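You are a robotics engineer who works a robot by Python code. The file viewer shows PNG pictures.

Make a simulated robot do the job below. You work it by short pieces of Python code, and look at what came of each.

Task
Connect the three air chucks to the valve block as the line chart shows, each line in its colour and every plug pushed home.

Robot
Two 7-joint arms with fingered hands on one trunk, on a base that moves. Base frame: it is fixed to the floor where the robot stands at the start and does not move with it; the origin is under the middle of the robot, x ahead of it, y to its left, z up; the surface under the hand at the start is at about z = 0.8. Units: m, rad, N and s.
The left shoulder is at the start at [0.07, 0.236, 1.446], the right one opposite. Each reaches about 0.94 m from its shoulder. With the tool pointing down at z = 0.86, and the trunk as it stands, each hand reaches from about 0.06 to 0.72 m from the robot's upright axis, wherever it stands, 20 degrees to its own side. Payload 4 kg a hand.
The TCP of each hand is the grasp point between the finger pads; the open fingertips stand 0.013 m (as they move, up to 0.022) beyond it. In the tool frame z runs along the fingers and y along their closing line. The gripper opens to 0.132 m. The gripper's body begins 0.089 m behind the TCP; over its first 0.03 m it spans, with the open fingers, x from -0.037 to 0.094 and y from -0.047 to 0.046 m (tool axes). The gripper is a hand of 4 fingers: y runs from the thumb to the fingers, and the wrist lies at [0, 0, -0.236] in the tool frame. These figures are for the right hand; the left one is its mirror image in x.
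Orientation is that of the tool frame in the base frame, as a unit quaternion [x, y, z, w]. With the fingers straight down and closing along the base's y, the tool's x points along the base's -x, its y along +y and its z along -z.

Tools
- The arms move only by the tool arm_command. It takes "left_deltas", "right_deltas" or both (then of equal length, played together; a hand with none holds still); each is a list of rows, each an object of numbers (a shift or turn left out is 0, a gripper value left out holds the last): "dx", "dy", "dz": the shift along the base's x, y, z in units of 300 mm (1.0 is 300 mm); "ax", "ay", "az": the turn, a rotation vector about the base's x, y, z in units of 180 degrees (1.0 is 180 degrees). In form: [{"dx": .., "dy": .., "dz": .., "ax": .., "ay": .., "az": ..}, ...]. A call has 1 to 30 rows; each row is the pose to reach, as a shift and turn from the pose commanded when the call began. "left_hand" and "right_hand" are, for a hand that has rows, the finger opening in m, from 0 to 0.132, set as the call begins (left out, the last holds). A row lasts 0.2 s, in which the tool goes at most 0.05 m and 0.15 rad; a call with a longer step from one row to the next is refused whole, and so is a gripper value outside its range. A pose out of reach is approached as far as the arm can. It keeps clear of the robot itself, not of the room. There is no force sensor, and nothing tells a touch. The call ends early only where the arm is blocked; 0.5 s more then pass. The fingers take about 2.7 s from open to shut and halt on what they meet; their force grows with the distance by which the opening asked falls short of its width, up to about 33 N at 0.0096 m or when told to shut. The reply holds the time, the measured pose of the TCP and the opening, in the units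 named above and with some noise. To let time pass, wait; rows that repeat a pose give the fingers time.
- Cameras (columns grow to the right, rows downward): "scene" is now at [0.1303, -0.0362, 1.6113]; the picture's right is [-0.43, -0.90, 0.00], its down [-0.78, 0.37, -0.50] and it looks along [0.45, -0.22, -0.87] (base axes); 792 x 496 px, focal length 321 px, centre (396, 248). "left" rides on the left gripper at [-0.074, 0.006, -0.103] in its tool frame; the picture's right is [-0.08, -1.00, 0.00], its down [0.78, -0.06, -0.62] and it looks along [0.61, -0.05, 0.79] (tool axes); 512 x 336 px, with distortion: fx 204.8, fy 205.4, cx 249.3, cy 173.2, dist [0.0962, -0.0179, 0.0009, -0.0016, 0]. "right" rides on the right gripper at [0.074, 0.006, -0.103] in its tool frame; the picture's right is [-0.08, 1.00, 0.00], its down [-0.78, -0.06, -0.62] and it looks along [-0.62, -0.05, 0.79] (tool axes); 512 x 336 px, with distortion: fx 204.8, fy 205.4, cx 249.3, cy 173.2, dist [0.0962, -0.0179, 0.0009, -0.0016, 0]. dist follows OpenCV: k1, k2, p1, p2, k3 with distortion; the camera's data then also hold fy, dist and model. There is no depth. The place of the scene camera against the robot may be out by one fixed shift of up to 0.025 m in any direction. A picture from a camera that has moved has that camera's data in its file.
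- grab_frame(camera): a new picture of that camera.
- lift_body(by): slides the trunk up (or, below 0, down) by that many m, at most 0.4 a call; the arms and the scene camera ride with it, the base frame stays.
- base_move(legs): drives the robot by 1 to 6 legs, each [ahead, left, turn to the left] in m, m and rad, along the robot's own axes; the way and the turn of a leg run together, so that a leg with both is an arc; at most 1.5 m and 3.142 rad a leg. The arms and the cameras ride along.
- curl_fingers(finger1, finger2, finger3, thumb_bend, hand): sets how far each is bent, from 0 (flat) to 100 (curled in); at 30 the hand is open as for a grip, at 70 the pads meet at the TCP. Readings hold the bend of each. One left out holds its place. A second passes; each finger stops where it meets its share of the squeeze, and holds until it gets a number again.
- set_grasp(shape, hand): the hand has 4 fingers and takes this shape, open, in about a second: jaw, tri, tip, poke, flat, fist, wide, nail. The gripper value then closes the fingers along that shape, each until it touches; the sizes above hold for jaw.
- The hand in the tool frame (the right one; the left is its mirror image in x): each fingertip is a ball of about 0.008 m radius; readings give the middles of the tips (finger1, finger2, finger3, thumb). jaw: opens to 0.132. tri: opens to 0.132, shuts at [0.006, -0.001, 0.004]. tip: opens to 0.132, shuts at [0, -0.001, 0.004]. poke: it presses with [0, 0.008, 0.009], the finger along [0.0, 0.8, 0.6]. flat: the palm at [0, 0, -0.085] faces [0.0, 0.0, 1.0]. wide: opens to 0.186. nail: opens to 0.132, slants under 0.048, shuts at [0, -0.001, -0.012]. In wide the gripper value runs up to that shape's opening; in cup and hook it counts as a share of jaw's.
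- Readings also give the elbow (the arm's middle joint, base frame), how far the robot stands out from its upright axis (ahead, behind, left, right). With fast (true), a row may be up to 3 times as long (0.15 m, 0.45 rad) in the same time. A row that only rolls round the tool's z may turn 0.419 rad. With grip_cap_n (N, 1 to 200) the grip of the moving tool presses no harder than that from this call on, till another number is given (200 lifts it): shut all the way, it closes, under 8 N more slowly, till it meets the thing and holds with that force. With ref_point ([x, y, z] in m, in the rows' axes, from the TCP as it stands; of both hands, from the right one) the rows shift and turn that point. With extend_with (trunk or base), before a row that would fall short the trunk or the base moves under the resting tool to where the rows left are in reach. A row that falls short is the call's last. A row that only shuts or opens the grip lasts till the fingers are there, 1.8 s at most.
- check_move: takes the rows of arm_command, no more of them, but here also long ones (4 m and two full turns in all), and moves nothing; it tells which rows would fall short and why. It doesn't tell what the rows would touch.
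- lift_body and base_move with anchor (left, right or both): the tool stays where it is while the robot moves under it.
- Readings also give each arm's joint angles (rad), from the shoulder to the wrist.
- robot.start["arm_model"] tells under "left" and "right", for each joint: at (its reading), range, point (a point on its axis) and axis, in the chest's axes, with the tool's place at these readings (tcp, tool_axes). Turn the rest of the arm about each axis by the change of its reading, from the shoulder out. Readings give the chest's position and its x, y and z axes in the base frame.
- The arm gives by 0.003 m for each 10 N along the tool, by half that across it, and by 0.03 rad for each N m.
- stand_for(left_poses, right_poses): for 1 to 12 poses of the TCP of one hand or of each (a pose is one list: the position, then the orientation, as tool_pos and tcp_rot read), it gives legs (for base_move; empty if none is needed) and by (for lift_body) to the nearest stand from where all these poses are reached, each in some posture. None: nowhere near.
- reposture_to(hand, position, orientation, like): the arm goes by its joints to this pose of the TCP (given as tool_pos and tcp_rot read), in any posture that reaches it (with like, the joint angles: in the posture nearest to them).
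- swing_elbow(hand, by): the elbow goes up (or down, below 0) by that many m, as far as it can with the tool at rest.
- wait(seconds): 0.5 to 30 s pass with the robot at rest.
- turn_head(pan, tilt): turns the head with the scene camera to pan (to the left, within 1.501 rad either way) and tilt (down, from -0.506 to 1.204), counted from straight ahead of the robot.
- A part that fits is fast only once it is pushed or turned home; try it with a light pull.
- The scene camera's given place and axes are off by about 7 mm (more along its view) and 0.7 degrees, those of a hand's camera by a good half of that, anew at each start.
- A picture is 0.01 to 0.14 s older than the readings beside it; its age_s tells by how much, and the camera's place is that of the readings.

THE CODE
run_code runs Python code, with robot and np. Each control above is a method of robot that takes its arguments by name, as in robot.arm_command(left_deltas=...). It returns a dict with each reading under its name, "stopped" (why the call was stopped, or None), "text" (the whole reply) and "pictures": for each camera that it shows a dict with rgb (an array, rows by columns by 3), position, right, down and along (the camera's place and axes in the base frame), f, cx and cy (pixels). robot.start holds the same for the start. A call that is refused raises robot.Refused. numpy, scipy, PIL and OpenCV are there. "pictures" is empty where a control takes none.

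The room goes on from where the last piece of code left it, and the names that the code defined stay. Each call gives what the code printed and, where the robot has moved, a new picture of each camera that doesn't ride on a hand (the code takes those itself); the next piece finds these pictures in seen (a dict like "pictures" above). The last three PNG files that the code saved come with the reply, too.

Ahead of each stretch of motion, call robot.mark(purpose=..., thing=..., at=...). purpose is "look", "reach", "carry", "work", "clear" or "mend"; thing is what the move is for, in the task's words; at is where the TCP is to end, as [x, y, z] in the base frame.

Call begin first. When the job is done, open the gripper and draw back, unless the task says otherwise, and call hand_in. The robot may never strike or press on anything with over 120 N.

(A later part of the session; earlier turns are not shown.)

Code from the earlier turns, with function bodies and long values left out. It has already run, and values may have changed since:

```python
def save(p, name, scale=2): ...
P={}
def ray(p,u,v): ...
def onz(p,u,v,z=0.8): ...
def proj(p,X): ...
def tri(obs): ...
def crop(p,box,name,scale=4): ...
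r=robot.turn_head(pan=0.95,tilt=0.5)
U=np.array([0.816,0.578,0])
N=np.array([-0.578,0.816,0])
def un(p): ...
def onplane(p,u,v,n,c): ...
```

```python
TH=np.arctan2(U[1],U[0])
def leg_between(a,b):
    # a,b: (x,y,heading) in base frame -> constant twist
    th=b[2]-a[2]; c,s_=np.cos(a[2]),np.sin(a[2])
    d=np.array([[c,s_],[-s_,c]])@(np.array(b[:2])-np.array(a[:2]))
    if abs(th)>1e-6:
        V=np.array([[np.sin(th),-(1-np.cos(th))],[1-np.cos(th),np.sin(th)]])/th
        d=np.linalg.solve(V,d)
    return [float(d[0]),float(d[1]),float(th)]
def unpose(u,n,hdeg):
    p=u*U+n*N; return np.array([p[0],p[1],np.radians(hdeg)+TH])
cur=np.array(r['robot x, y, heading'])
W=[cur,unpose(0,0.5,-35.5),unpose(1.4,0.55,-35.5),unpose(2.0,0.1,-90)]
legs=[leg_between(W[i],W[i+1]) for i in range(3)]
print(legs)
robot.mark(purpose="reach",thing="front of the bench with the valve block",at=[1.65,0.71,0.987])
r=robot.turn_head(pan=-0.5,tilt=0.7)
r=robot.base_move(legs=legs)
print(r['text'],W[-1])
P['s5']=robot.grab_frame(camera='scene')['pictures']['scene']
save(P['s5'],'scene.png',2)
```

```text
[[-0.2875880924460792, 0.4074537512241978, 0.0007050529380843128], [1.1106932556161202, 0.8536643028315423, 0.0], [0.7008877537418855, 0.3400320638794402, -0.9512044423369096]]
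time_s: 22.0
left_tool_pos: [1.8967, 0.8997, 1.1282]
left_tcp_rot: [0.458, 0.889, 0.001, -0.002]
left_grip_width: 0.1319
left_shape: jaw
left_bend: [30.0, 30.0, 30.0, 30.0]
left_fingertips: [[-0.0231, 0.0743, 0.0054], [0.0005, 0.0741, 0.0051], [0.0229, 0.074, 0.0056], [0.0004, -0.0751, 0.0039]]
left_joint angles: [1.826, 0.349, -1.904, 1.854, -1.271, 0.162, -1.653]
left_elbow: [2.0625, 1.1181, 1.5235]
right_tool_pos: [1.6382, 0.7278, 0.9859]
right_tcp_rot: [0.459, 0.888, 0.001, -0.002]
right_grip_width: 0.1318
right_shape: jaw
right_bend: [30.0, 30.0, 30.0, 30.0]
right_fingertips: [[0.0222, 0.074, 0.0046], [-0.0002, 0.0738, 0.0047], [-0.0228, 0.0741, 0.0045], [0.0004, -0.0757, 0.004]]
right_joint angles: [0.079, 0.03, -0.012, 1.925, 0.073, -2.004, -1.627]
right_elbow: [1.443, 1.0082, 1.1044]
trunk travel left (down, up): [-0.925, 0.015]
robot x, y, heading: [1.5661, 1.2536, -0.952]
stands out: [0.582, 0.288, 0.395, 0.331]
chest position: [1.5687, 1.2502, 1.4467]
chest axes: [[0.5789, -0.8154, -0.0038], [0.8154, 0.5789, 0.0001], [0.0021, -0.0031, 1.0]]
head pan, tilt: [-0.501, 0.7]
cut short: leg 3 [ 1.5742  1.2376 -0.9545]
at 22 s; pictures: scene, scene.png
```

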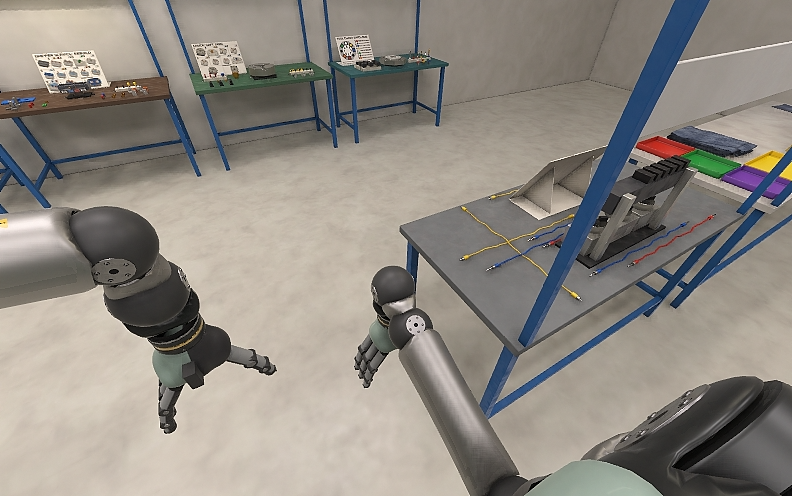

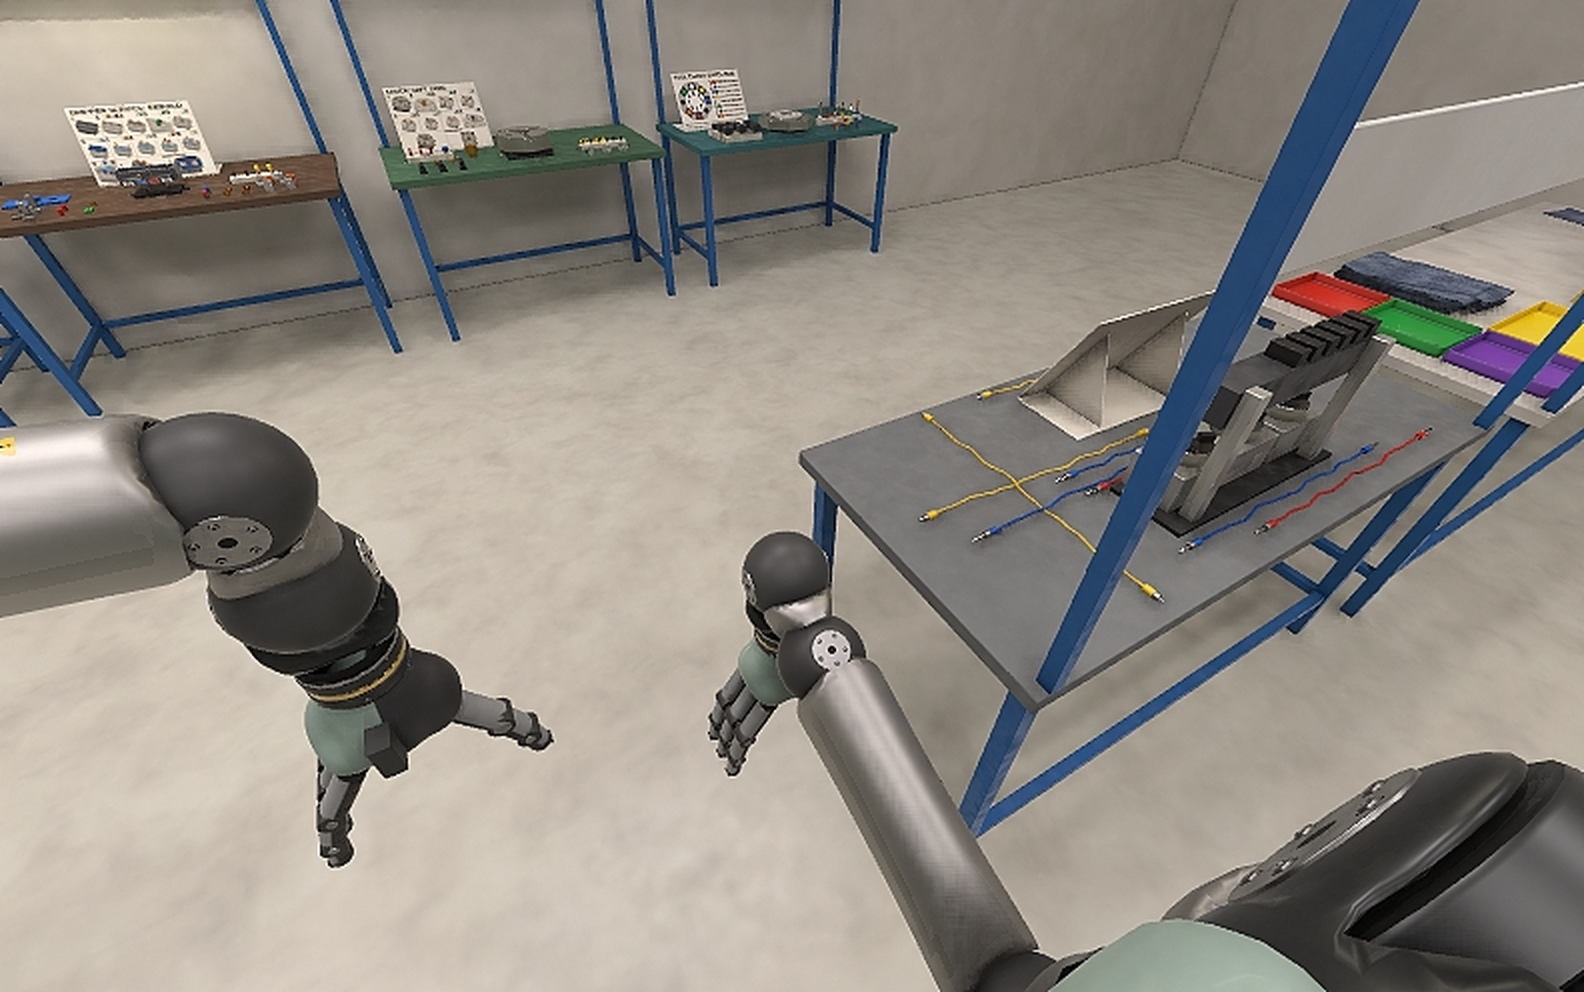

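```python
print(r['stopped'])
crop(P['s5'],(440,120,760,330),'c.png',5)
for n,u,v in [('c_fl',801,452),('c_bl',1040,700),('c_br',1490,428),('chart_f',1020,400),('chart_b',1078,438),('base_b',1177,537),('base_b2',1332,455),('base_f',1110,492)]:
    print(n,un(onz(P['s5'],u/2,v/2,0.8)))
```

```text
None
c_fl [ 1.3822 -1.0299  0.8   ]
c_bl [ 1.3725 -0.3232  0.8   ]
c_br [-0.0735 -0.3469  0.8   ]
chart_f [ 0.802  -0.9603  0.8   ]
chart_b [ 0.802 -0.776  0.8  ]
base_b [ 0.8889 -0.4548  0.8   ]
base_b2 [ 0.3601 -0.4627  0.8   ]
base_f [ 0.893  -0.6078  0.8   ]
at 22 s; pictures: c.png
```

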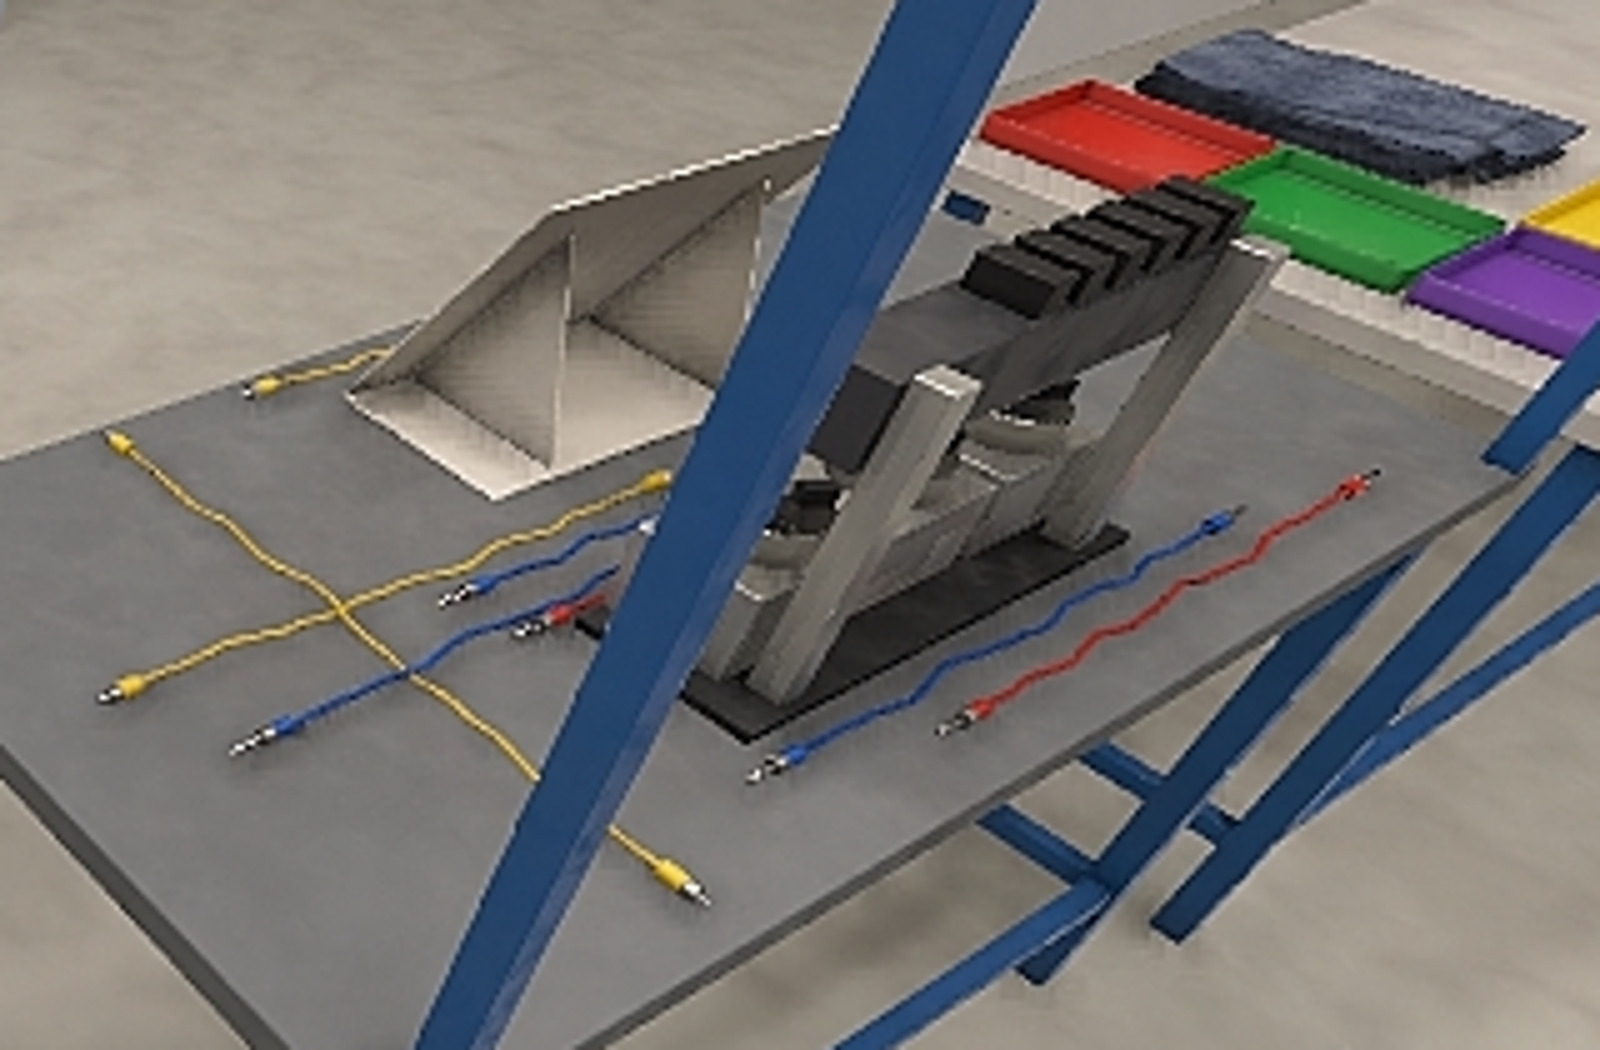

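```python
cur=np.array(r['robot x, y, heading'])
W=[cur,unpose(2.0,-1.15,-90),unpose(1.3,-1.65,-200)]
legs=[leg_between(W[i],W[i+1]) for i in range(2)]
print(legs)
robot.mark(purpose="reach",thing="front of the bench with the valve block",at=[1.6,-0.5,0.987])
r=robot.base_move(legs=legs)
print(r['text'],W[-1])
P['s6']=robot.grab_frame(camera='scene')['pictures']['scene']
save(P['s6'],'scene.png',2)
```

```text
[[1.2676968743635817, -0.004222716791723403, -0.0024993893988253246], [1.007997012945259, 0.009459571420354902, -1.9198621771937625]]
time_s: 36.2
left_tool_pos: [1.5844, -0.8116, 1.1295]
left_tcp_rot: [0.99, 0.14, 0.001, 0.001]
left_grip_width: 0.1319
left_shape: jaw
left_bend: [30.0, 30.0, 30.0, 30.0]
left_fingertips: [[-0.0231, 0.0743, 0.0054], [0.0005, 0.0741, 0.0051], [0.0229, 0.074, 0.0056], [0.0004, -0.0751, 0.0039]]
left_joint angles: [1.826, 0.351, -1.904, 1.855, -1.271, 0.161, -1.651]
left_elbow: [1.7382, -1.0409, 1.5206]
right_tool_pos: [1.5086, -0.5132, 0.987]
right_tcp_rot: [0.99, 0.14, 0.001, -0.001]
right_grip_width: 0.1318
right_shape: jaw
right_bend: [30.0, 30.0, 30.0, 30.0]
right_fingertips: [[0.0222, 0.074, 0.0046], [-0.0002, 0.0738, 0.0047], [-0.0228, 0.0741, 0.0045], [0.0004, -0.0757, 0.004]]
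right_joint angles: [0.077, 0.03, -0.012, 1.929, 0.073, -2.004, -1.627]
right_elbow: [1.8384, -0.4172, 1.1012]
trunk travel left (down, up): [-0.926, 0.014]
robot x, y, heading: [2.0295, -0.6147, -2.854]
stands out: [0.58, 0.288, 0.395, 0.331]
chest position: [2.0245, -0.6176, 1.4461]
chest axes: [[-0.9606, -0.278, -0.0024], [0.278, -0.9606, 0.0001], [-0.0023, -0.0006, 1.0]]
head pan, tilt: [-0.501, 0.7]
cut short: leg 2 [ 2.0145 -0.595  -2.8744]
at 36 s; pictures: scene, scene.png
```

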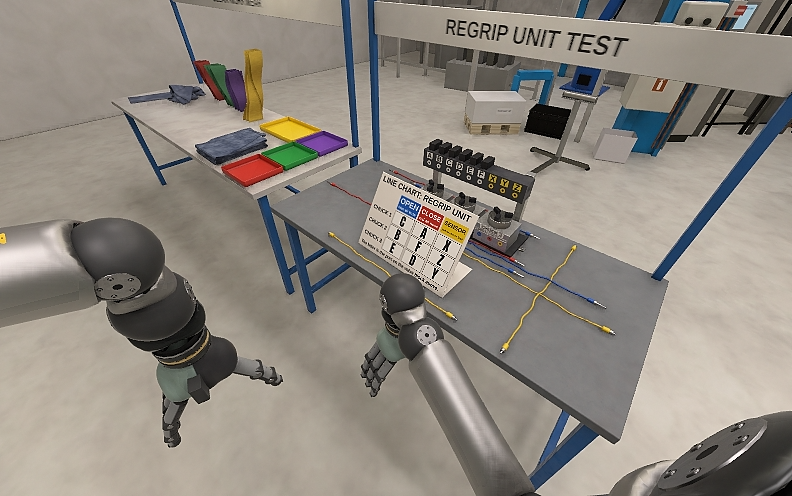

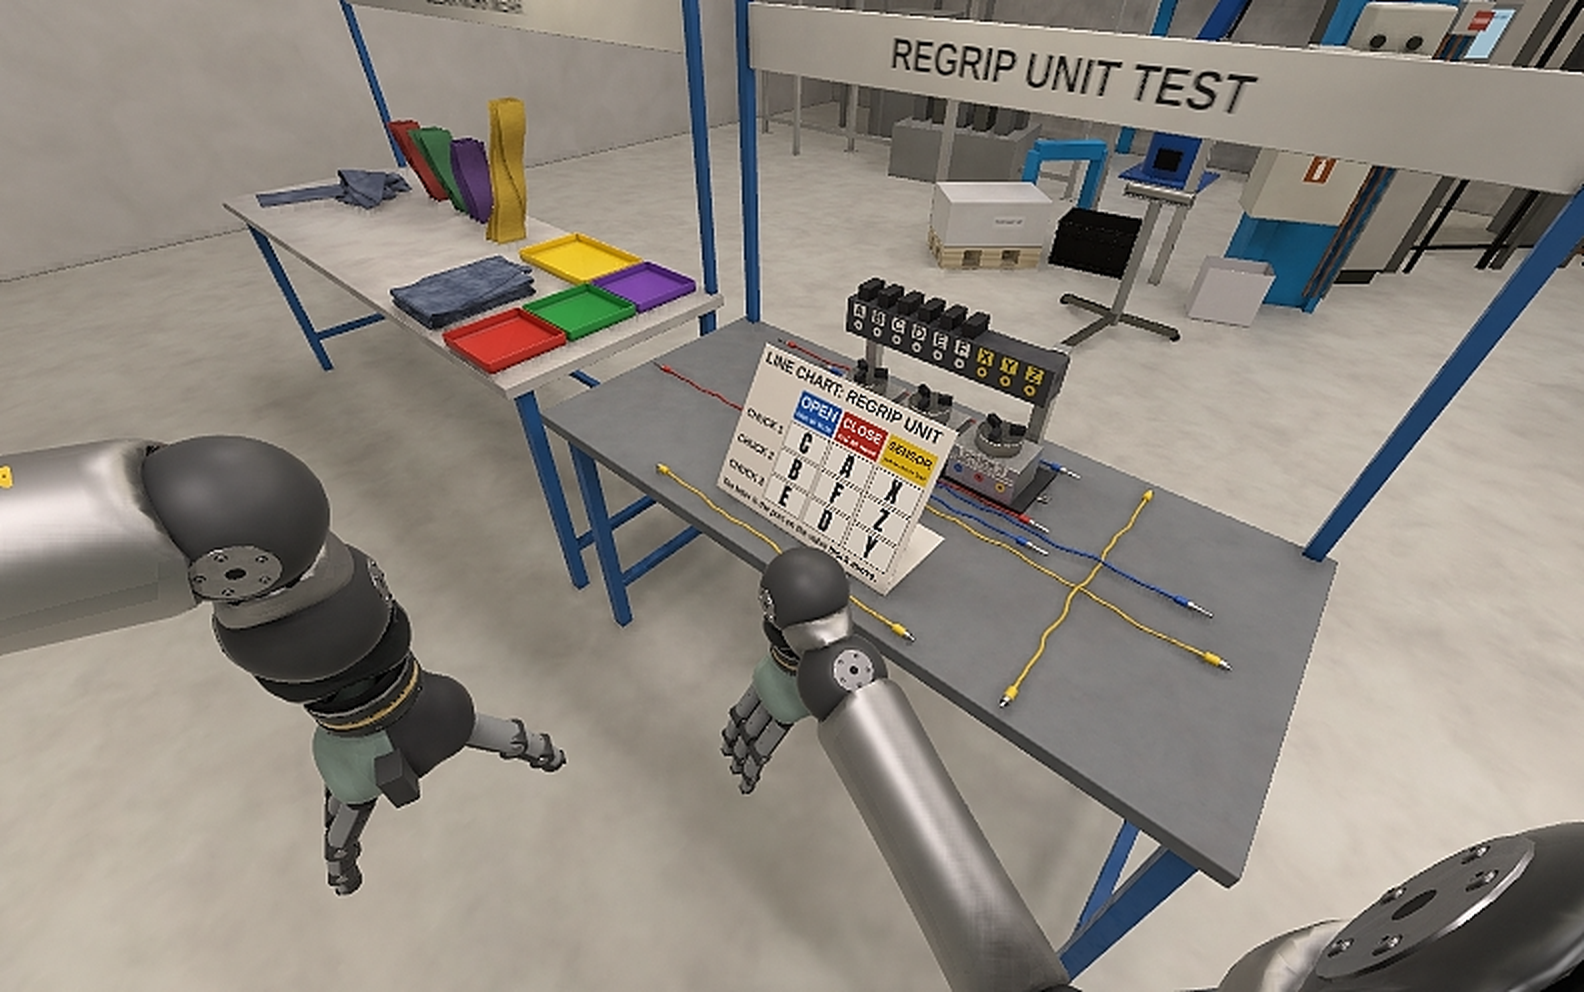

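```python
def avgframe(cam,n=4):
    ps=[robot.grab_frame(camera=cam)['pictures'][cam] for i in range(n)]
    p=dict(ps[-1]); p['rgb']=np.mean([q['rgb'].astype(float) for q in ps],0).round().astype(np.uint8)
    for k in ['position','right','down','along']: p[k]=np.mean([q[k] for q in ps],0)
    return p
P['s6']=avgframe('scene',4)
crop(P['s6'],(350,130,560,310),'c.png',7)
```

```text
at 36 s; pictures: c.png
```

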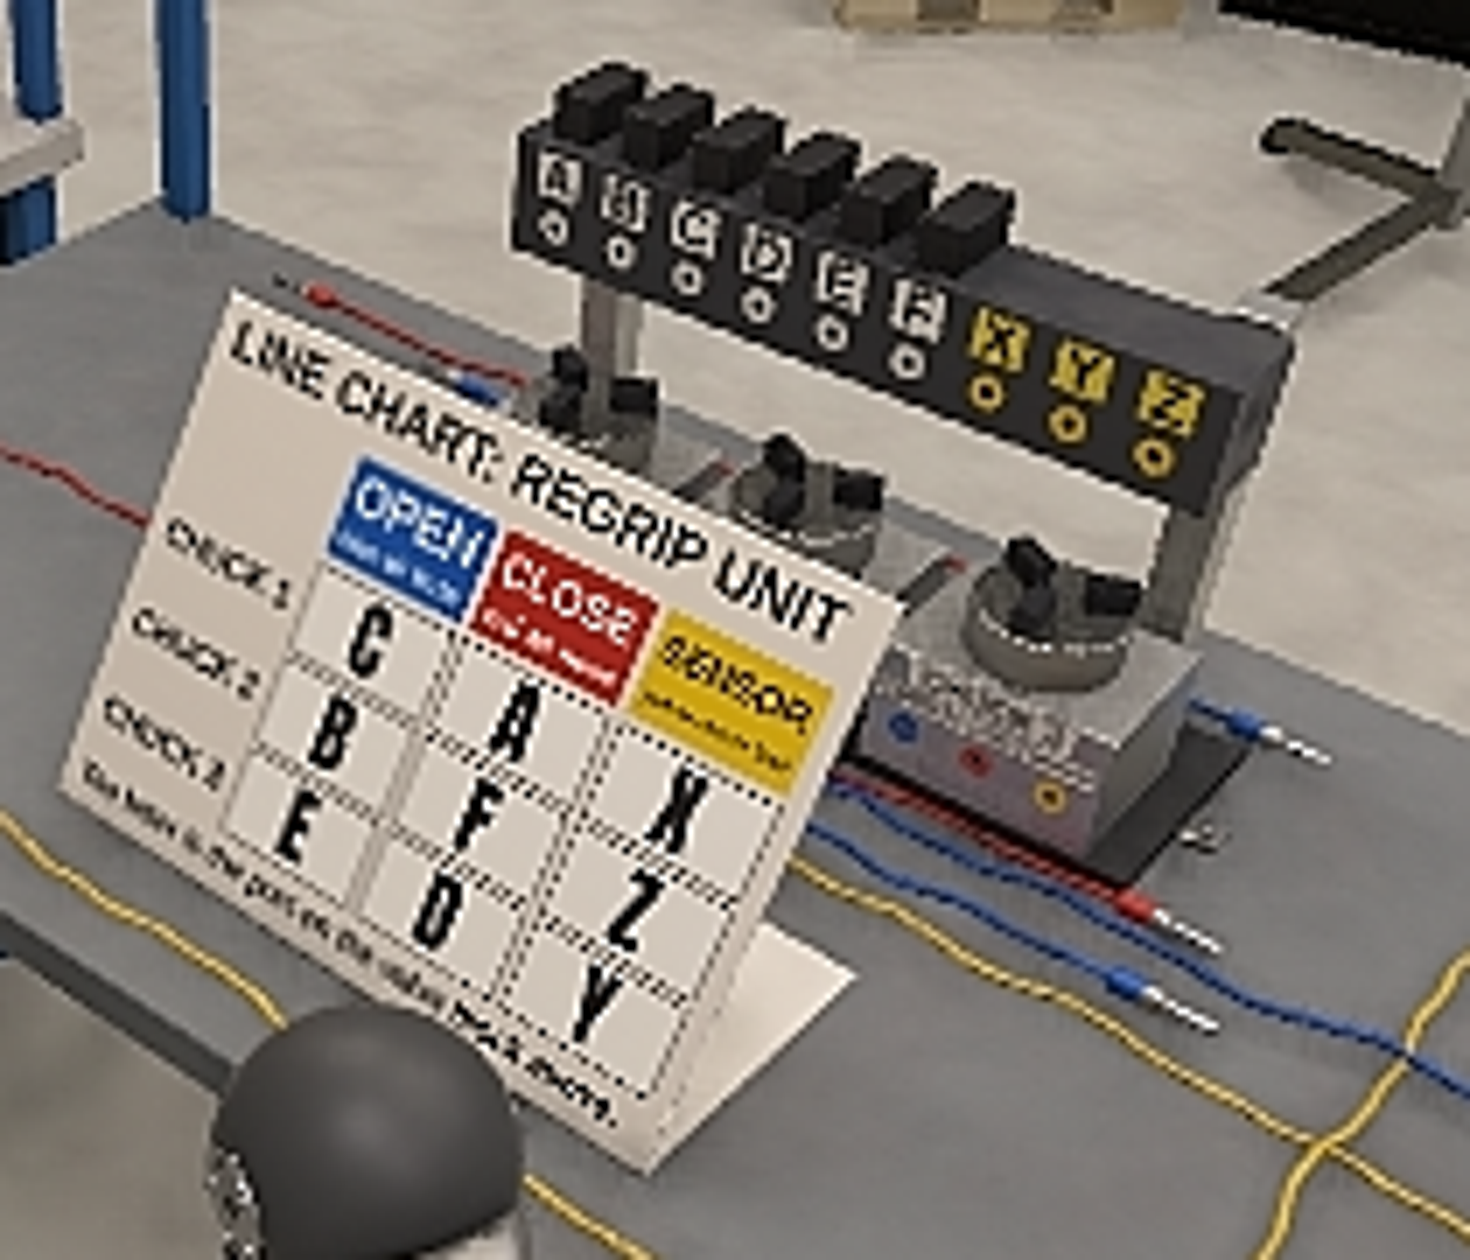

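```python
import time
def c6(x,y): return (P['s6'],350+x/7-0.5,130+y/7-0.5)
def c5(x,y): return (P['s5'],440+x/5-0.5,120+y/5-0.5)
def c1(x,y): return (P['scene'],150+x/5-0.5,30+y/5-0.5)
def T(n,*obs):
    X,e=tri(obs); print(n,un(X),np.round(e,4)); return X
T('chart TR',c6(905,610),c5(553,211))
T('chart BR',c6(648,1172),c5(348,397))
T('chart base back R',c6(858,975),c5(497,497))
T('bar top front R',c6(1243,397),c5(852,368),c1(333,290))
T('bar top back R',c6(1290,342),c5(905,388),c1(243,355))
T('bar top front L',c6(520,130),c1(1080,588))
T('base back R',c6(1250,755),c5(745,742))
T('base back L',c5(1128,537),c1(1072,1100))
T('blue1 R',c6(1245,725),c5(790,755))
T('blue1 L',c5(1218,520),c1(1180,1202),c6(472,388))
T('red1 L',c5(1352,487),c6(320,295))
T('red1 R',c5(978,708),c1(530,945))
T('red2 R',c5(558,612),c6(1135,905))
T('blue2 R',c5(478,587),c6(1128,983))
T('blk3 back R top',c6(1200,655),c5(745,600),c1(420,615))
for n,x,y in [('A',552,227),('B',620,252),('C',688,278),('D',758,305),('E',832,333),('F',908,361),('X',987,393),('Y',1068,425),('Z',1153,457)]:
    print(n,un(onplane(*c6(x,y),N,-0.565)))
for n,x,y in [('3b',903,726),('3r',975,761),('3y',1049,797),('top',1108,757),('bot',1085,862)]:
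    print(n,un(onplane(*c6(x,y),N,-0.60)))
```

```text
chart TR [ 0.8175 -0.8008  1.0761] [0.0057 0.0057]
chart BR [ 0.8161 -0.9473  0.8232] [0.0092 0.0092]
chart base back R [ 0.816  -0.7608  0.8204] [0.0087 0.0087]
bar top front R [ 0.8509 -0.5362  1.0917] [0.005  0.0167 0.0171]
bar top back R [ 0.8539 -0.4869  1.0967] [0.0086 0.0104 0.0079]
bar top front L [ 0.4074 -0.5528  1.1053] [0.0041 0.0041]
base back R [ 0.8894 -0.4482  0.818 ] [0.0127 0.0127]
base back L [ 0.3855 -0.4581  0.8133] [0.002 0.002]
blue1 R [ 0.874  -0.4229  0.8186] [0.012 0.012]
blue1 L [ 0.291  -0.4301  0.8272] [0.012  0.007  0.0147]
red1 L [ 0.113  -0.4047  0.8253] [0.0169 0.0169]
red1 R [ 0.723  -0.3862  0.8197] [0.0008 0.0008]
red2 R [ 0.9005 -0.6184  0.8238] [0.0102 0.0102]
blue2 R [ 0.9268 -0.6751  0.8211] [0.012 0.012]
blk3 back R top [ 0.8663 -0.506   0.9095] [0.0149 0.0149 0.0047]
A [ 0.4391 -0.565   1.0591]
B [ 0.4887 -0.565   1.0594]
C [ 0.5364 -0.565   1.0591]
D [ 0.5838 -0.565   1.0587]
E [ 0.6319 -0.565   1.0586]
F [ 0.6793 -0.565   1.0588]
X [ 0.7269 -0.565   1.0576]
Y [ 0.7738 -0.565   1.0567]
Z [ 0.8208 -0.565   1.0567]
3b [ 0.7351 -0.6     0.8615]
3r [ 0.7814 -0.6     0.8607]
3y [ 0.8273 -0.6     0.86  ]
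top [ 0.8524 -0.6     0.9014]
bot [ 0.8562 -0.6     0.8296]
at 36 s; pictures: none, as the robot has not moved
```

```python
from scipy.spatial.transform import Rotation as Rot
from scipy.optimize import least_squares
AM=robot.start['arm_model']
def fk(hand,q):
    m=AM[hand]; R=np.eye(3); t=np.zeros(3); pts=[]
    for i in range(7):
        a=np.array(m['axis'][i]); a/=np.linalg.norm(a); p=np.array(m['point'][i])
        pts.append(R@p+t)
        Ri=Rot.from_rotvec(a*(q[i]-m['at'][i])).as_matrix()
        t=t+R@(p-Ri@p); R=R@Ri
    return R@np.array(m['tcp'])+t, R@np.array(m['tool_axes']).T, np.array(pts)
def chest(r): return np.array(r['chest position']),np.array(r['chest axes']).T
for h in ['left','right']:
    cp,cR=chest(r); p,R,pts=fk(h,r[h+'_joint angles'])
    print(cR@p+cp,r[h+'_tool_pos'],Rot.from_matrix(cR@R).as_quat(),r[h+'_tcp_rot'],cR@pts[3]+cp,r[h+'_elbow'])
def toolR(yaw,alpha,hand='right'):
    # plug direction at yaw (rad), hand tilted back by alpha, camera behind the plug
    d=np.array([np.cos(yaw),np.sin(yaw),0]); up=np.array([0,0,1.])
    z=-up*np.cos(alpha)+d*np.sin(alpha); x=-d*np.cos(alpha)-up*np.sin(alpha)
    if hand=='left': x=-x
    return np.stack([x,np.cross(z,x),z],1)
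def ik(hand,p,R,q0,ez=None,w=0.02):
    rg=np.array(AM[hand]['range'])
    def f(q):
        pp,RR,pts=fk(hand,q)
        e=[*(pp-p)*10,*Rot.from_matrix(RR@R.T).as_rotvec()*2]
        e+=list((q-q0)*0.003)
        if ez is not None: e.append((pts[3][2]-ez)*w*10)
        return e
    s=least_squares(f,np.clip(q0,rg[:,0]+.031,rg[:,1]-.031),bounds=(rg[:,0]+.03,rg[:,1]-.03))
    pp,RR,pts=fk(hand,s.x)
    return s.x,np.linalg.norm(pp-p),np.linalg.norm(Rot.from_matrix(RR@R.T).as_rotvec()),pts
q0=np.array([1.826,0.349,-1.904,1.854,-1.271,0.161,-1.653])
print(fk('right',q0)[2][3], fk('right',q0*np.array([1,1,-1,1,-1,1,1]))[2][3], fk('right',q0*np.array([1,1,-1,1,-1,1,1]))[0])
```

```text
[ 1.5884 -0.8117  1.1314] [1.5844, -0.8116, 1.1295] [ 0.99    0.1414 -0.0011  0.0002] [0.99, 0.14, 0.001, 0.001] [ 1.7376 -1.0414  1.5216] [1.7382, -1.0409, 1.5206]
[ 1.5122 -0.5118  0.9893] [1.5086, -0.5132, 0.987] [ 0.9901  0.1402 -0.0018  0.0001] [0.99, 0.14, 0.001, -0.001] [ 1.8375 -0.4163  1.1027] [1.8384, -0.4172, 1.1012]
[ 0.3932 -0.3262  0.0767] [ 0.3737 -0.3818  0.0716] [ 0.2963 -0.5684 -0.3603]
at 36 s; pictures: none, as the robot has not moved
```

```python
def seg_d(a,b,c,d):
    s=np.linspace(0,1,60)[:,None]; A=a+(b-a)*s; B=c+(d-c)*s
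    return np.min(np.linalg.norm(A[:,None]-B[None],axis=2))
qL=np.array([1.826,0.349,-1.904,1.854,-1.271,0.161,-1.653])
for dist in [0.55,0.62]:
  for lat in [0.0,-0.2]:
    for cz in [1.446,1.3]:
      for ez in [1.2,1.3,1.4,1.5]:
        p=np.array([dist,lat,0.85-cz]); R=toolR(0,np.radians(12))
        q,e,er,pts=ik('right',p,R,qL,ez-cz,0.1)
        ce=np.array([dist-0.145,0,1.07-cz])
        cl=min(seg_d(pts[3],pts[4],ce+[0,-1,0],ce+[0,1,0]),seg_d(pts[4],pts[5],ce+[0,-1,0],ce+[0,1,0]))
        print(dist,lat,cz,ez,np.round(q,2),round(e,4),round(er,3),'elb',np.round(pts[3]+[0,0,cz],2),'cl',round(cl,3))
```

```text
0.55 0.0 1.446 1.2 [ 1.39 -0.37 -2.54  1.78 -1.44 -0.96 -2.97] 0.1459 0.972 elb [ 0.37 -0.09  1.36] cl 0.148
0.55 0.0 1.446 1.3 [ 1.39 -0.37 -2.54  1.78 -1.44 -0.96 -2.97] 0.1462 0.97 elb [ 0.37 -0.09  1.37] cl 0.148
0.55 0.0 1.446 1.4 [ 1.39 -0.37 -2.54  1.78 -1.44 -0.96 -2.97] 0.1466 0.969 elb [ 0.37 -0.09  1.37] cl 0.148
0.55 0.0 1.446 1.5 [ 1.4  -0.37 -2.54  1.79 -1.44 -0.96 -2.97] 0.147 0.968 elb [ 0.37 -0.09  1.37] cl 0.148
0.55 0.0 1.3 1.2 [ 1.67 -0.37 -2.54  2.09 -1.44 -1.   -2.97] 0.1044 0.867 elb [ 0.38 -0.09  1.31] cl 0.139
0.55 0.0 1.3 1.3 [ 1.68 -0.37 -2.54  2.09 -1.44 -1.   -2.97] 0.1046 0.866 elb [ 0.38 -0.09  1.31] cl 0.139
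0.55 0.0 1.3 1.4 [ 1.68 -0.37 -2.54  2.09 -1.44 -1.   -2.97] 0.1049 0.865 elb [ 0.38 -0.09  1.31] cl 0.139
0.55 0.0 1.3 1.5 [ 1.68 -0.37 -2.54  2.1  -1.44 -1.   -2.97] 0.1052 0.865 elb [ 0.38 -0.09  1.31] cl 0.139
0.55 -0.2 1.446 1.2 [ 1.35 -0.03 -2.54  1.86 -1.44 -1.07 -2.97] 0.1322 1.106 elb [ 0.4  -0.21  1.35] cl 0.121
0.55 -0.2 1.446 1.3 [ 1.36 -0.03 -2.54  1.86 -1.44 -1.07 -2.97] 0.133 1.104 elb [ 0.4  -0.21  1.35] cl 0.121
0.55 -0.2 1.446 1.4 [ 1.36 -0.03 -2.54  1.87 -1.44 -1.06 -2.97] 0.1338 1.102 elb [ 0.4  -0.21  1.35] cl 0.122
0.55 -0.2 1.446 1.5 [ 1.37 -0.03 -2.54  1.87 -1.44 -1.06 -2.97] 0.1346 1.099 elb [ 0.4  -0.21  1.35] cl 0.122
0.55 -0.2 1.3 1.2 [ 1.78 -0.22 -2.54  2.29 -1.44 -0.79 -2.97] 0.1375 0.835 elb [ 0.4  -0.14  1.35] cl 0.131
0.55 -0.2 1.3 1.3 [ 1.79 -0.22 -2.54  2.29 -1.44 -0.79 -2.97] 0.1378 0.834 elb [ 0.4  -0.14  1.35] cl 0.131
0.55 -0.2 1.3 1.4 [ 1.79 -0.22 -2.54  2.3  -1.44 -0.79 -2.97] 0.1382 0.832 elb [ 0.4  -0.14  1.35] cl 0.132
0.55 -0.2 1.3 1.5 [ 1.79 -0.22 -2.54  2.3  -1.44 -0.79 -2.97] 0.1386 0.831 elb [ 0.4  -0.14  1.35] cl 0.132
0.62 0.0 1.446 1.2 [ 1.38 -0.34 -2.54  1.67 -1.44 -1.01 -2.97] 0.1696 1.095 elb [ 0.38 -0.1   1.36] cl 0.185
0.62 0.0 1.446 1.3 [ 1.38 -0.34 -2.54  1.67 -1.44 -1.01 -2.97] 0.1701 1.093 elb [ 0.38 -0.1   1.36] cl 0.185
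0.62 0.0 1.446 1.4 [ 1.38 -0.34 -2.54  1.67 -1.44 -1.   -2.97] 0.1706 1.091 elb [ 0.38 -0.1   1.36] cl 0.185
0.62 0.0 1.446 1.5 [ 1.38 -0.34 -2.54  1.68 -1.44 -1.   -2.97] 0.1711 1.09 elb [ 0.38 -0.1   1.36] cl 0.185
0.62 0.0 1.3 1.2 [ 1.67 -0.37 -2.54  1.96 -1.44 -0.98 -2.97] 0.1294 0.99 elb [ 0.38 -0.09  1.31] cl 0.18
0.62 0.0 1.3 1.3 [ 1.67 -0.37 -2.54  1.96 -1.44 -0.98 -2.97] 0.1297 0.989 elb [ 0.38 -0.09  1.31] cl 0.18
0.62 0.0 1.3 1.4 [ 1.68 -0.37 -2.54  1.96 -1.44 -0.98 -2.97] 0.13 0.988 elb [ 0.38 -0.09  1.31] cl 0.179
0.62 0.0 1.3 1.5 [ 1.68 -0.37 -2.54  1.97 -1.44 -0.97 -2.97] 0.1303 0.987 elb [ 0.38 -0.09  1.31] cl 0.179
0.62 -0.2 1.446 1.2 [ 1.32 -0.01 -2.54  1.72 -1.44 -1.16 -2.97] 0.1478 1.226 elb [ 0.4  -0.21  1.34] cl 0.154
0.62 -0.2 1.446 1.3 [ 1.32 -0.01 -2.54  1.72 -1.44 -1.16 -2.97] 0.1484 1.224 elb [ 0.4  -0.21  1.34] cl 0.154
0.62 -0.2 1.446 1.4 [ 1.33 -0.01 -2.54  1.72 -1.44 -1.15 -2.97] 0.149 1.222 elb [ 0.4  -0.21  1.34] cl 0.155
0.62 -0.2 1.446 1.5 [ 1.33 -0.01 -2.54  1.73 -1.44 -1.15 -2.97] 0.1496 1.22 elb [ 0.4  -0.21  1.34] cl 0.155
0.62 -0.2 1.3 1.2 [ 1.73 -0.12 -2.54  2.12 -1.44 -0.89 -2.97] 0.1457 1.029 elb [ 0.41 -0.18  1.33] cl 0.16
0.62 -0.2 1.3 1.3 [ 1.73 -0.12 -2.54  2.13 -1.44 -0.88 -2.97] 0.1463 1.027 elb [ 0.41 -0.18  1.33] cl 0.16
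0.62 -0.2 1.3 1.4 [ 1.74 -0.12 -2.54  2.13 -1.44 -0.88 -2.97] 0.1469 1.025 elb [ 0.41 -0.17  1.33] cl 0.16
0.62 -0.2 1.3 1.5 [ 1.74 -0.13 -2.54  2.13 -1.44 -0.88 -2.97] 0.1474 1.023 elb [ 0.41 -0.17  1.33] cl 0.16
at 36 s; pictures: none, as the robot has not moved
```

```python
rng=np.random.default_rng(0)
def family(hand,p,R,n=40):
    rg=np.array(AM[hand]['range']); out=[]
    for i in range(n):
        q,e,er,pts=ik(hand,p,R,rng.uniform(rg[:,0],rg[:,1]))
        if e<1e-3 and er<5e-3: out.append((q,pts))
    out.sort(key=lambda a:a[1][3][2]); return out
print(fk('right',qL))
t=time.time()
for dist,lat,cz in [(0.58,-0.05,1.446),(0.58,-0.25,1.446)]:
    print(dist,lat,cz)
    for q,pts in family('right',np.array([dist,lat,0.85-cz]),toolR(0,np.radians(12))):
        ce=np.array([dist-0.145,0,1.07-cz])
        cl=min(seg_d(pts[3],pts[4],ce+[0,-1,0],ce+[0,1,0]),seg_d(pts[4],pts[5],ce+[0,-1,0],ce+[0,1,0]))
        print(np.round(q,2),'elb',np.round(pts[3]+[0,0,cz],2),'cl',round(cl,3))
print(time.time()-t)
```

```text
(array([ 0.4736, -0.0642, -0.3136]), array([[ 1.    ,  0.0007,  0.0051],
       [ 0.0007, -1.    , -0.0007],
       [ 0.0051,  0.0007, -1.    ]]), array([[ 0.0653, -0.162 ,  0.0005],
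       [ 0.0653, -0.2352,  0.0005],
       [ 0.1599, -0.2709,  0.0256],
       [ 0.3932, -0.3262,  0.0767],
       [ 0.4595, -0.063 ,  0.0002],
       [ 0.4724, -0.0641, -0.0772],
       [ 0.4727, -0.0642, -0.1322]]))
0.58 -0.05 1.446
[ 0.32 -0.11 -0.43  1.18  0.22 -1.33 -1.35] elb [ 0.2  -0.18  1.13] cl 0.02
[ 0.32 -0.12 -0.42  1.18  0.28 -1.32 -1.41] elb [ 0.2  -0.18  1.13] cl 0.022
[ 0.44  0.04 -0.54  1.14 -0.55 -1.28 -0.52] elb [ 0.24 -0.23  1.14] cl 0.038
[ 0.35 -0.37 -0.16  1.06  0.87 -1.12 -2.17] elb [ 0.21 -0.1   1.16] cl 0.038
[ 0.57  0.11 -0.71  1.07 -0.84 -1.15 -0.12] elb [ 0.27 -0.25  1.17] cl 0.058
[ 0.61  0.13 -0.79  1.05 -0.91 -1.09 -0.  ] elb [ 0.28 -0.26  1.18] cl 0.067
[ 0.71  0.16 -0.96  1.02 -0.98 -0.96  0.19] elb [ 0.31 -0.27  1.2 ] cl 0.084
[ 0.73  0.16 -0.99  1.01 -0.99 -0.94  0.22] elb [ 0.31 -0.27  1.2 ] cl 0.087
[ 0.8   0.18 -1.14  1.   -1.02 -0.83  0.36] elb [ 0.33 -0.27  1.22] cl 0.097
[ 0.85  0.18 -1.22  1.   -1.02 -0.77  0.42] elb [ 0.33 -0.27  1.23] cl 0.097
[ 1.17  0.14 -1.9   1.04 -0.91 -0.32  0.9 ] elb [ 0.38 -0.25  1.3 ] cl 0.097
[ 1.24  0.1  -2.07  1.06 -0.85 -0.22  1.02] elb [ 0.39 -0.24  1.32] cl 0.097
[ 1.32  0.05 -2.26  1.09 -0.76 -0.12  1.16] elb [ 0.4  -0.23  1.34] cl 0.097
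[ 1.43 -0.06 -2.54  1.13 -0.59  0.01  1.39] elb [ 0.4  -0.2   1.37] cl 0.096
[ 1.43 -0.06 -2.54  1.13 -0.59  0.01  1.39] elb [ 0.4  -0.2   1.37] cl 0.096
0.58 -0.25 1.446
[ 0.22  0.01  0.04  1.34 -0.04 -1.36 -1.57] elb [ 0.17 -0.24  1.11] cl 0.015
[ 0.25  0.11 -0.01  1.31 -0.48 -1.32 -1.1 ] elb [ 0.18 -0.27  1.12] cl 0.019
[ 0.32  0.25 -0.15  1.24 -0.84 -1.21 -0.64] elb [ 0.2  -0.32  1.14] cl 0.037
[ 0.42  0.38 -0.39  1.2  -1.   -1.05 -0.31] elb [ 0.23 -0.35  1.16] cl 0.056
[ 0.43  0.39 -0.41  1.2  -1.01 -1.04 -0.29] elb [ 0.23 -0.36  1.16] cl 0.057
[ 0.53  0.48 -0.64  1.19 -1.04 -0.89 -0.09] elb [ 0.25 -0.38  1.19] cl 0.075
[ 0.73  0.58 -1.04  1.2  -1.02 -0.66  0.18] elb [ 0.28 -0.4   1.23] cl 0.097
[ 0.9   0.62 -1.37  1.22 -0.95 -0.5   0.36] elb [ 0.31 -0.41  1.27] cl 0.097
[ 0.99  0.62 -1.53  1.23 -0.91 -0.43  0.44] elb [ 0.32 -0.41  1.28] cl 0.097
[ 1.    0.62 -1.55  1.23 -0.9  -0.42  0.45] elb [ 0.32 -0.41  1.28] cl 0.097
[ 1.02  0.62 -1.59  1.23 -0.89 -0.4   0.48] elb [ 0.32 -0.41  1.29] cl 0.097
[ 1.11  0.61 -1.77  1.25 -0.83 -0.32  0.57] elb [ 0.33 -0.41  1.31] cl 0.097
[ 1.14  0.6  -1.81  1.25 -0.82 -0.31  0.59] elb [ 0.34 -0.41  1.31] cl 0.097
[ 1.24  0.57 -2.01  1.27 -0.74 -0.23  0.7 ] elb [ 0.35 -0.4   1.33] cl 0.097
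[ 1.27  0.55 -2.08  1.27 -0.71 -0.21  0.74] elb [ 0.36 -0.39  1.34] cl 0.097
[ 1.41  0.46 -2.37  1.3  -0.56 -0.1   0.93] elb [ 0.38 -0.37  1.37] cl 0.097
[ 1.44 -0.37  2.45  1.3   0.54 -0.09  2.11] elb [ 0.39 -0.13  1.38] cl 0.097
[ 1.44 -0.37  2.45  1.3   0.54 -0.09  2.11] elb [ 0.39 -0.13  1.38] cl 0.097
[ 1.44 -0.37  2.45  1.3   0.54 -0.09  2.11] elb [ 0.39 -0.13  1.38] cl 0.097
[ 1.45 -0.36  2.47  1.31  0.52 -0.08  2.09] elb [ 0.39 -0.13  1.38] cl 0.097
[ 1.45 -0.36  2.48  1.31  0.51 -0.08  2.08] elb [ 0.39 -0.13  1.38] cl 0.097
[ 1.45  0.41 -2.5   1.31 -0.49 -0.07  1.01] elb [ 0.39 -0.36  1.39] cl 0.097
[ 1.47 -0.33  2.54  1.31  0.48 -0.06  2.04] elb [ 0.4  -0.14  1.39] cl 0.097
[ 1.47 -0.33  2.54  1.31  0.48 -0.06  2.04] elb [ 0.4  -0.14  1.39] cl 0.097
[ 1.47  0.39 -2.54  1.31 -0.46 -0.05  1.04] elb [ 0.39 -0.35  1.39] cl 0.097
[ 1.47  0.39 -2.54  1.31 -0.46 -0.05  1.04] elb [ 0.39 -0.35  1.39] cl 0.097
[ 1.47  0.39 -2.54  1.31 -0.46 -0.05  1.04] elb [ 0.39 -0.35  1.39] cl 0.096
6.9656665325164795
at 36 s; pictures: none, as the robot has not moved
```

```python
def Rz(a): return Rot.from_euler('z',a).as_matrix()
cp,cR=chest(r)
print(family('right',np.array([0.48,-0.25,1.17-1.446]),toolR(0,np.radians(12)),1) and '')
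qR,e,er,pts=ik('right',np.array([0.50,-0.2,1.17-1.446]),toolR(0,np.radians(12)),np.array([1.4,0.8,-1.6,1.7,-1.2,-0.3,0.8]),0.02,0.1)
print(qR,e,er,pts[3])
for tgt in [(0.3,0.42,1.17),(0.25,0.45,1.15),(0.33,0.36,1.15)]:
    for yaw in [0,0.6]:
        q,e,er,pts=ik('left',np.array(tgt)-[0,0,1.446],Rz(yaw)@np.diag([-1,1,-1.]),qL)
        print(tgt,yaw,q,round(e,4),round(er,4),pts[3])
print(robot.arm_command.__doc__)
```

```text
[]
[ 1.7672  0.7904 -1.7183  2.0734 -1.4361 -0.0802  1.278 ] 0.00026969280713707 0.0022689702356260013 [ 0.3273 -0.4603  0.049 ]
(0.3, 0.42, 1.17) 0 [ 2.4543  1.2736 -2.5356  2.3468 -1.4361  0.1204 -2.1852] 0.0508 0.0998 [0.1604 0.5627 0.0762]
(0.3, 0.42, 1.17) 0.6 [ 2.4542  1.2736 -2.5356  2.3467 -1.4361  0.1204 -1.5853] 0.0508 0.0998 [0.1604 0.5627 0.0762]
(0.25, 0.45, 1.15) 0 [ 2.303   1.3246 -2.5356  2.3564 -1.4361 -0.0021 -2.1953] 0.0846 0.1624 [0.1583 0.5684 0.0497]
(0.25, 0.45, 1.15) 0.6 [ 2.303   1.3247 -2.5356  2.3563 -1.4361 -0.0022 -1.5955] 0.0847 0.1624 [0.1583 0.5684 0.0497]
(0.33, 0.36, 1.15) 0 [ 2.4022  1.36   -2.4209  2.4224 -1.4361  0.0822 -2.1436] 0.0 0.0 [0.1452 0.5712 0.0534]
(0.33, 0.36, 1.15) 0.6 [ 2.4027  1.3601 -2.4215  2.4224 -1.4361  0.0822 -1.5437] 0.0 0.0 [0.1452 0.5712 0.0534]
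None
at 36 s; pictures: none, as the robot has not moved
```

```python
for q in [[-0.6,0.15,0,2.3,0,-1.6,-1.6],[-0.5,0.2,0,2.4,0,-1.9,-1.6],[-0.3,0.2,0,2.3,0,-1.9,-1.6]]:
    p,R,pts=fk('left',np.array(q)); print(q,p+[0,0,1.446],R[:,2],pts[3],pts[5])
qR,e,er,pts=ik('right',np.array([0.52,-0.22,1.15-1.446]),toolR(0,np.radians(15)),np.array([1.4,0.8,-1.6,1.7,-1.2,-0.3,0.8]),0.0,0.1)
print(qR,e,er,pts[3])
cp,cR=chest(r)
pos=cp+cR@np.array([0.52,-0.22,1.15-1.446]); R=cR@toolR(0,np.radians(15))
robot.mark(purpose="reach",thing="air lines",at=pos.tolist())
r=robot.reposture_to(hand='right',position=pos.tolist(),orientation=Rot.from_matrix(R).as_quat().tolist(),like=qR.tolist())
r=robot.set_grasp(shape='tip',hand='right')
print(r['text'])
save(avgframe('right',2),'r.png',2)
```

```text
[-0.6, 0.15, 0, 2.3, 0, -1.6, -1.6] [0.282  0.2824 0.9256] [ 0.1078  0.1142 -0.9876] [-0.1019  0.2875 -0.3012] [ 0.2564  0.2554 -0.287 ]
[-0.5, 0.2, 0, 2.4, 0, -1.9, -1.6] [0.2802 0.2976 0.9827] [ 0.0115  0.1742 -0.9846] [-0.0695  0.3046 -0.3138] [ 0.2775  0.2564 -0.2307]
[-0.3, 0.2, 0, 2.3, 0, -1.9, -1.6] [0.3588 0.3051 0.9985] [ 0.1084  0.1829 -0.9772] [-0.0043  0.3046 -0.3343] [ 0.3332  0.2619 -0.2166]
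[ 1.6463  0.8448 -1.6417  2.0335 -1.4361 -0.2011  1.1792] 0.00018392350802555192 0.0015761749613653223 [ 0.3186 -0.4743  0.0184]
time_s: 42.7
left_tool_pos: [1.5836, -0.8111, 1.1284]
left_tcp_rot: [0.99, 0.14, 0.002, 0.001]
left_grip_width: 0.1319
left_shape: jaw
left_bend: [30.0, 30.0, 30.0, 30.0]
left_fingertips: [[-0.0231, 0.0743, 0.0054], [0.0005, 0.0741, 0.0051], [0.0229, 0.074, 0.0056], [0.0004, -0.0751, 0.0039]]
left_joint angles: [1.824, 0.349, -1.906, 1.855, -1.269, 0.159, -1.651]
left_elbow: [1.7336, -1.0417, 1.5253]
right_tool_pos: [1.4638, -0.5515, 1.1486]
right_tcp_rot: [0.982, 0.14, -0.127, 0.02]
right_grip_width: 0.1319
right_shape: tip
right_bend: [5.0, 30.0, 5.0, 27.0]
right_fingertips: [[0.0228, 0.1, -0.0103], [-0.0002, 0.0738, 0.0047], [-0.0235, 0.0987, -0.0102], [0.0005, -0.0758, 0.0042]]
right_joint angles: [1.777, 0.841, -1.805, 2.073, -1.342, -0.164, 1.216]
right_elbow: [1.5863, -0.2489, 1.4956]
trunk travel left (down, up): [-0.926, 0.014]
robot x, y, heading: [2.0295, -0.6147, -2.854]
stands out: [0.581, 0.288, 0.394, 0.548]
chest position: [2.0207, -0.6162, 1.4471]
chest axes: [[-0.9605, -0.2781, -0.0038], [0.2781, -0.9605, 0.0007], [-0.0038, -0.0003, 1.0]]
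head pan, tilt: [-0.501, 0.7]
at 43 s; pictures: scene, r.png
```

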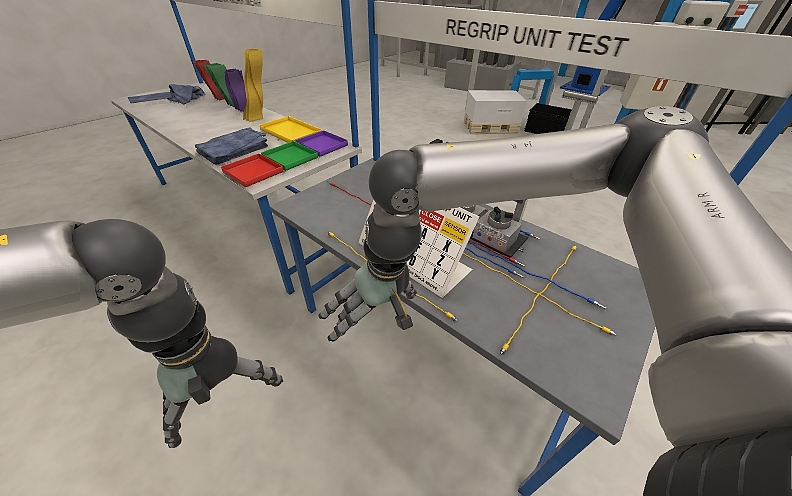

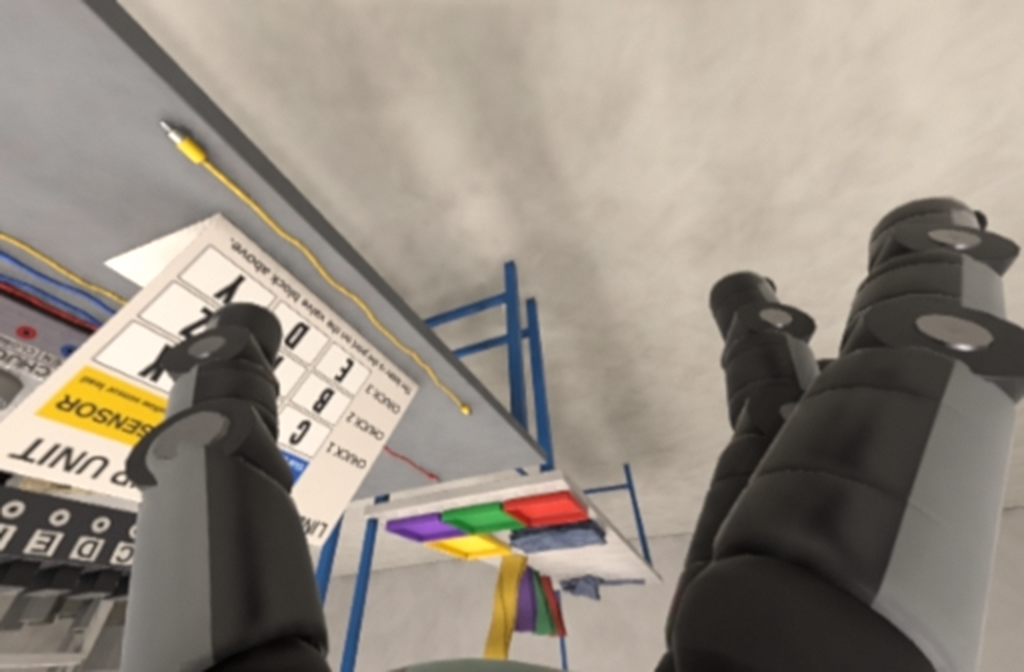

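```python
p=P['right']
for zt in [0.806,0.815]:
    pts=[onz(p,u/2-.25,v/2-.25,zt) for u,v in [(558,56),(587,106),(595,122),(611,151)]]
    print([round(np.linalg.norm(pts[i+1]-pts[i]),4) for i in range(3)], np.linalg.norm(onz(p,587/2,135/2,zt)-onz(p,611/2,122/2,zt)))
cp,cR=chest(r)
qL2,e,er,pts=ik('left',np.array([0.50,0.27,1.15-1.446]),toolR(0,np.radians(15),'left'),np.array(r['right_joint angles']))
print(qL2,e,er,pts[3])
pos=cp+cR@np.array([0.50,0.27,1.15-1.446]); R=cR@toolR(0,np.radians(15),'left')
robot.mark(purpose="reach",thing="air lines",at=pos.tolist())
r=robot.reposture_to(hand='left',position=pos.tolist(),orientation=Rot.from_matrix(R).as_quat().tolist(),like=qL2.tolist())
r=robot.set_grasp(shape='tip',hand='left')
cur=np.array(r['robot x, y, heading'])
W=[cur,unpose(0.62,-1.42,-270)]
W[1][2]=cur[2]+((W[1][2]-cur[2]+np.pi)%(2*np.pi)-np.pi)
legs=[leg_between(W[0],W[1])]
print(legs)
# sweep check of the arc: hands stay at z>=1.13, base distance to the bench edge
for s_ in np.linspace(0,1,6):
    a,l,th=np.array(legs[0])*s_+1e-9
    V=np.array([[np.sin(th),-(1-np.cos(th))],[1-np.cos(th),np.sin(th)]])/th
    d=Rz(cur[2])[:2,:2]@V@[a,l]+cur[:2]; print(un(np.array([*d,0])))
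print(r['text'])
```

```text
[np.float64(0.0302), np.float64(0.0101), np.float64(0.0202)] 0.014973567632509123
[np.float64(0.0292), np.float64(0.0098), np.float64(0.0196)] 0.014499053165281732
[ 1.7885  0.9945 -1.8191  2.1179 -1.3393 -0.165   1.1071] 6.867864134694735e-08 6.319193439245753e-07 [0.2766 0.5105 0.0399]
[[0.6439425870171192, 0.43275961770169064, -1.2420920429886184]]
[ 1.3008 -1.6746  0.    ]
[ 1.1475 -1.6961  0.    ]
[ 0.9937 -1.6791  0.    ]
[ 0.8487 -1.6249  0.    ]
[ 0.7215 -1.5367  0.    ]
[ 0.62   -1.4199  0.    ]
time_s: 48.1
left_tool_pos: [1.6169, -1.0133, 1.1504]
left_tcp_rot: [-0.137, 0.982, -0.017, -0.128]
left_grip_width: 0.132
left_shape: tip
left_bend: [6.0, 30.0, 4.0, 27.0]
left_fingertips: [[-0.0235, 0.099, -0.0084], [0.0005, 0.0741, 0.0051], [0.023, 0.1, -0.0101], [0.0004, -0.0751, 0.0039]]
left_joint angles: [1.789, 0.997, -1.805, 2.133, -1.351, -0.161, 1.117]
left_elbow: [1.9018, -1.1855, 1.4848]
right_tool_pos: [1.4656, -0.5505, 1.1499]
right_tcp_rot: [0.982, 0.14, -0.127, 0.02]
right_grip_width: 0.1319
right_shape: tip
right_bend: [1.0, 30.0, 1.0, 30.0]
right_fingertips: [[0.0232, 0.1028, -0.0133], [-0.0002, 0.0738, 0.0047], [-0.0231, 0.1033, -0.0124], [0.0005, -0.0758, 0.0042]]
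right_joint angles: [1.78, 0.84, -1.801, 2.072, -1.346, -0.159, 1.216]
right_elbow: [1.5897, -0.2523, 1.4924]
trunk travel left (down, up): [-0.926, 0.014]
robot x, y, heading: [2.0295, -0.6147, -2.854]
stands out: [0.551, 0.288, 0.583, 0.546]
chest position: [2.0241, -0.6181, 1.4454]
chest axes: [[-0.9605, -0.2781, -0.0034], [0.2781, -0.9605, -0.0002], [-0.0032, -0.0011, 1.0]]
head pan, tilt: [-0.501, 0.7]
at 48 s; pictures: scene
```

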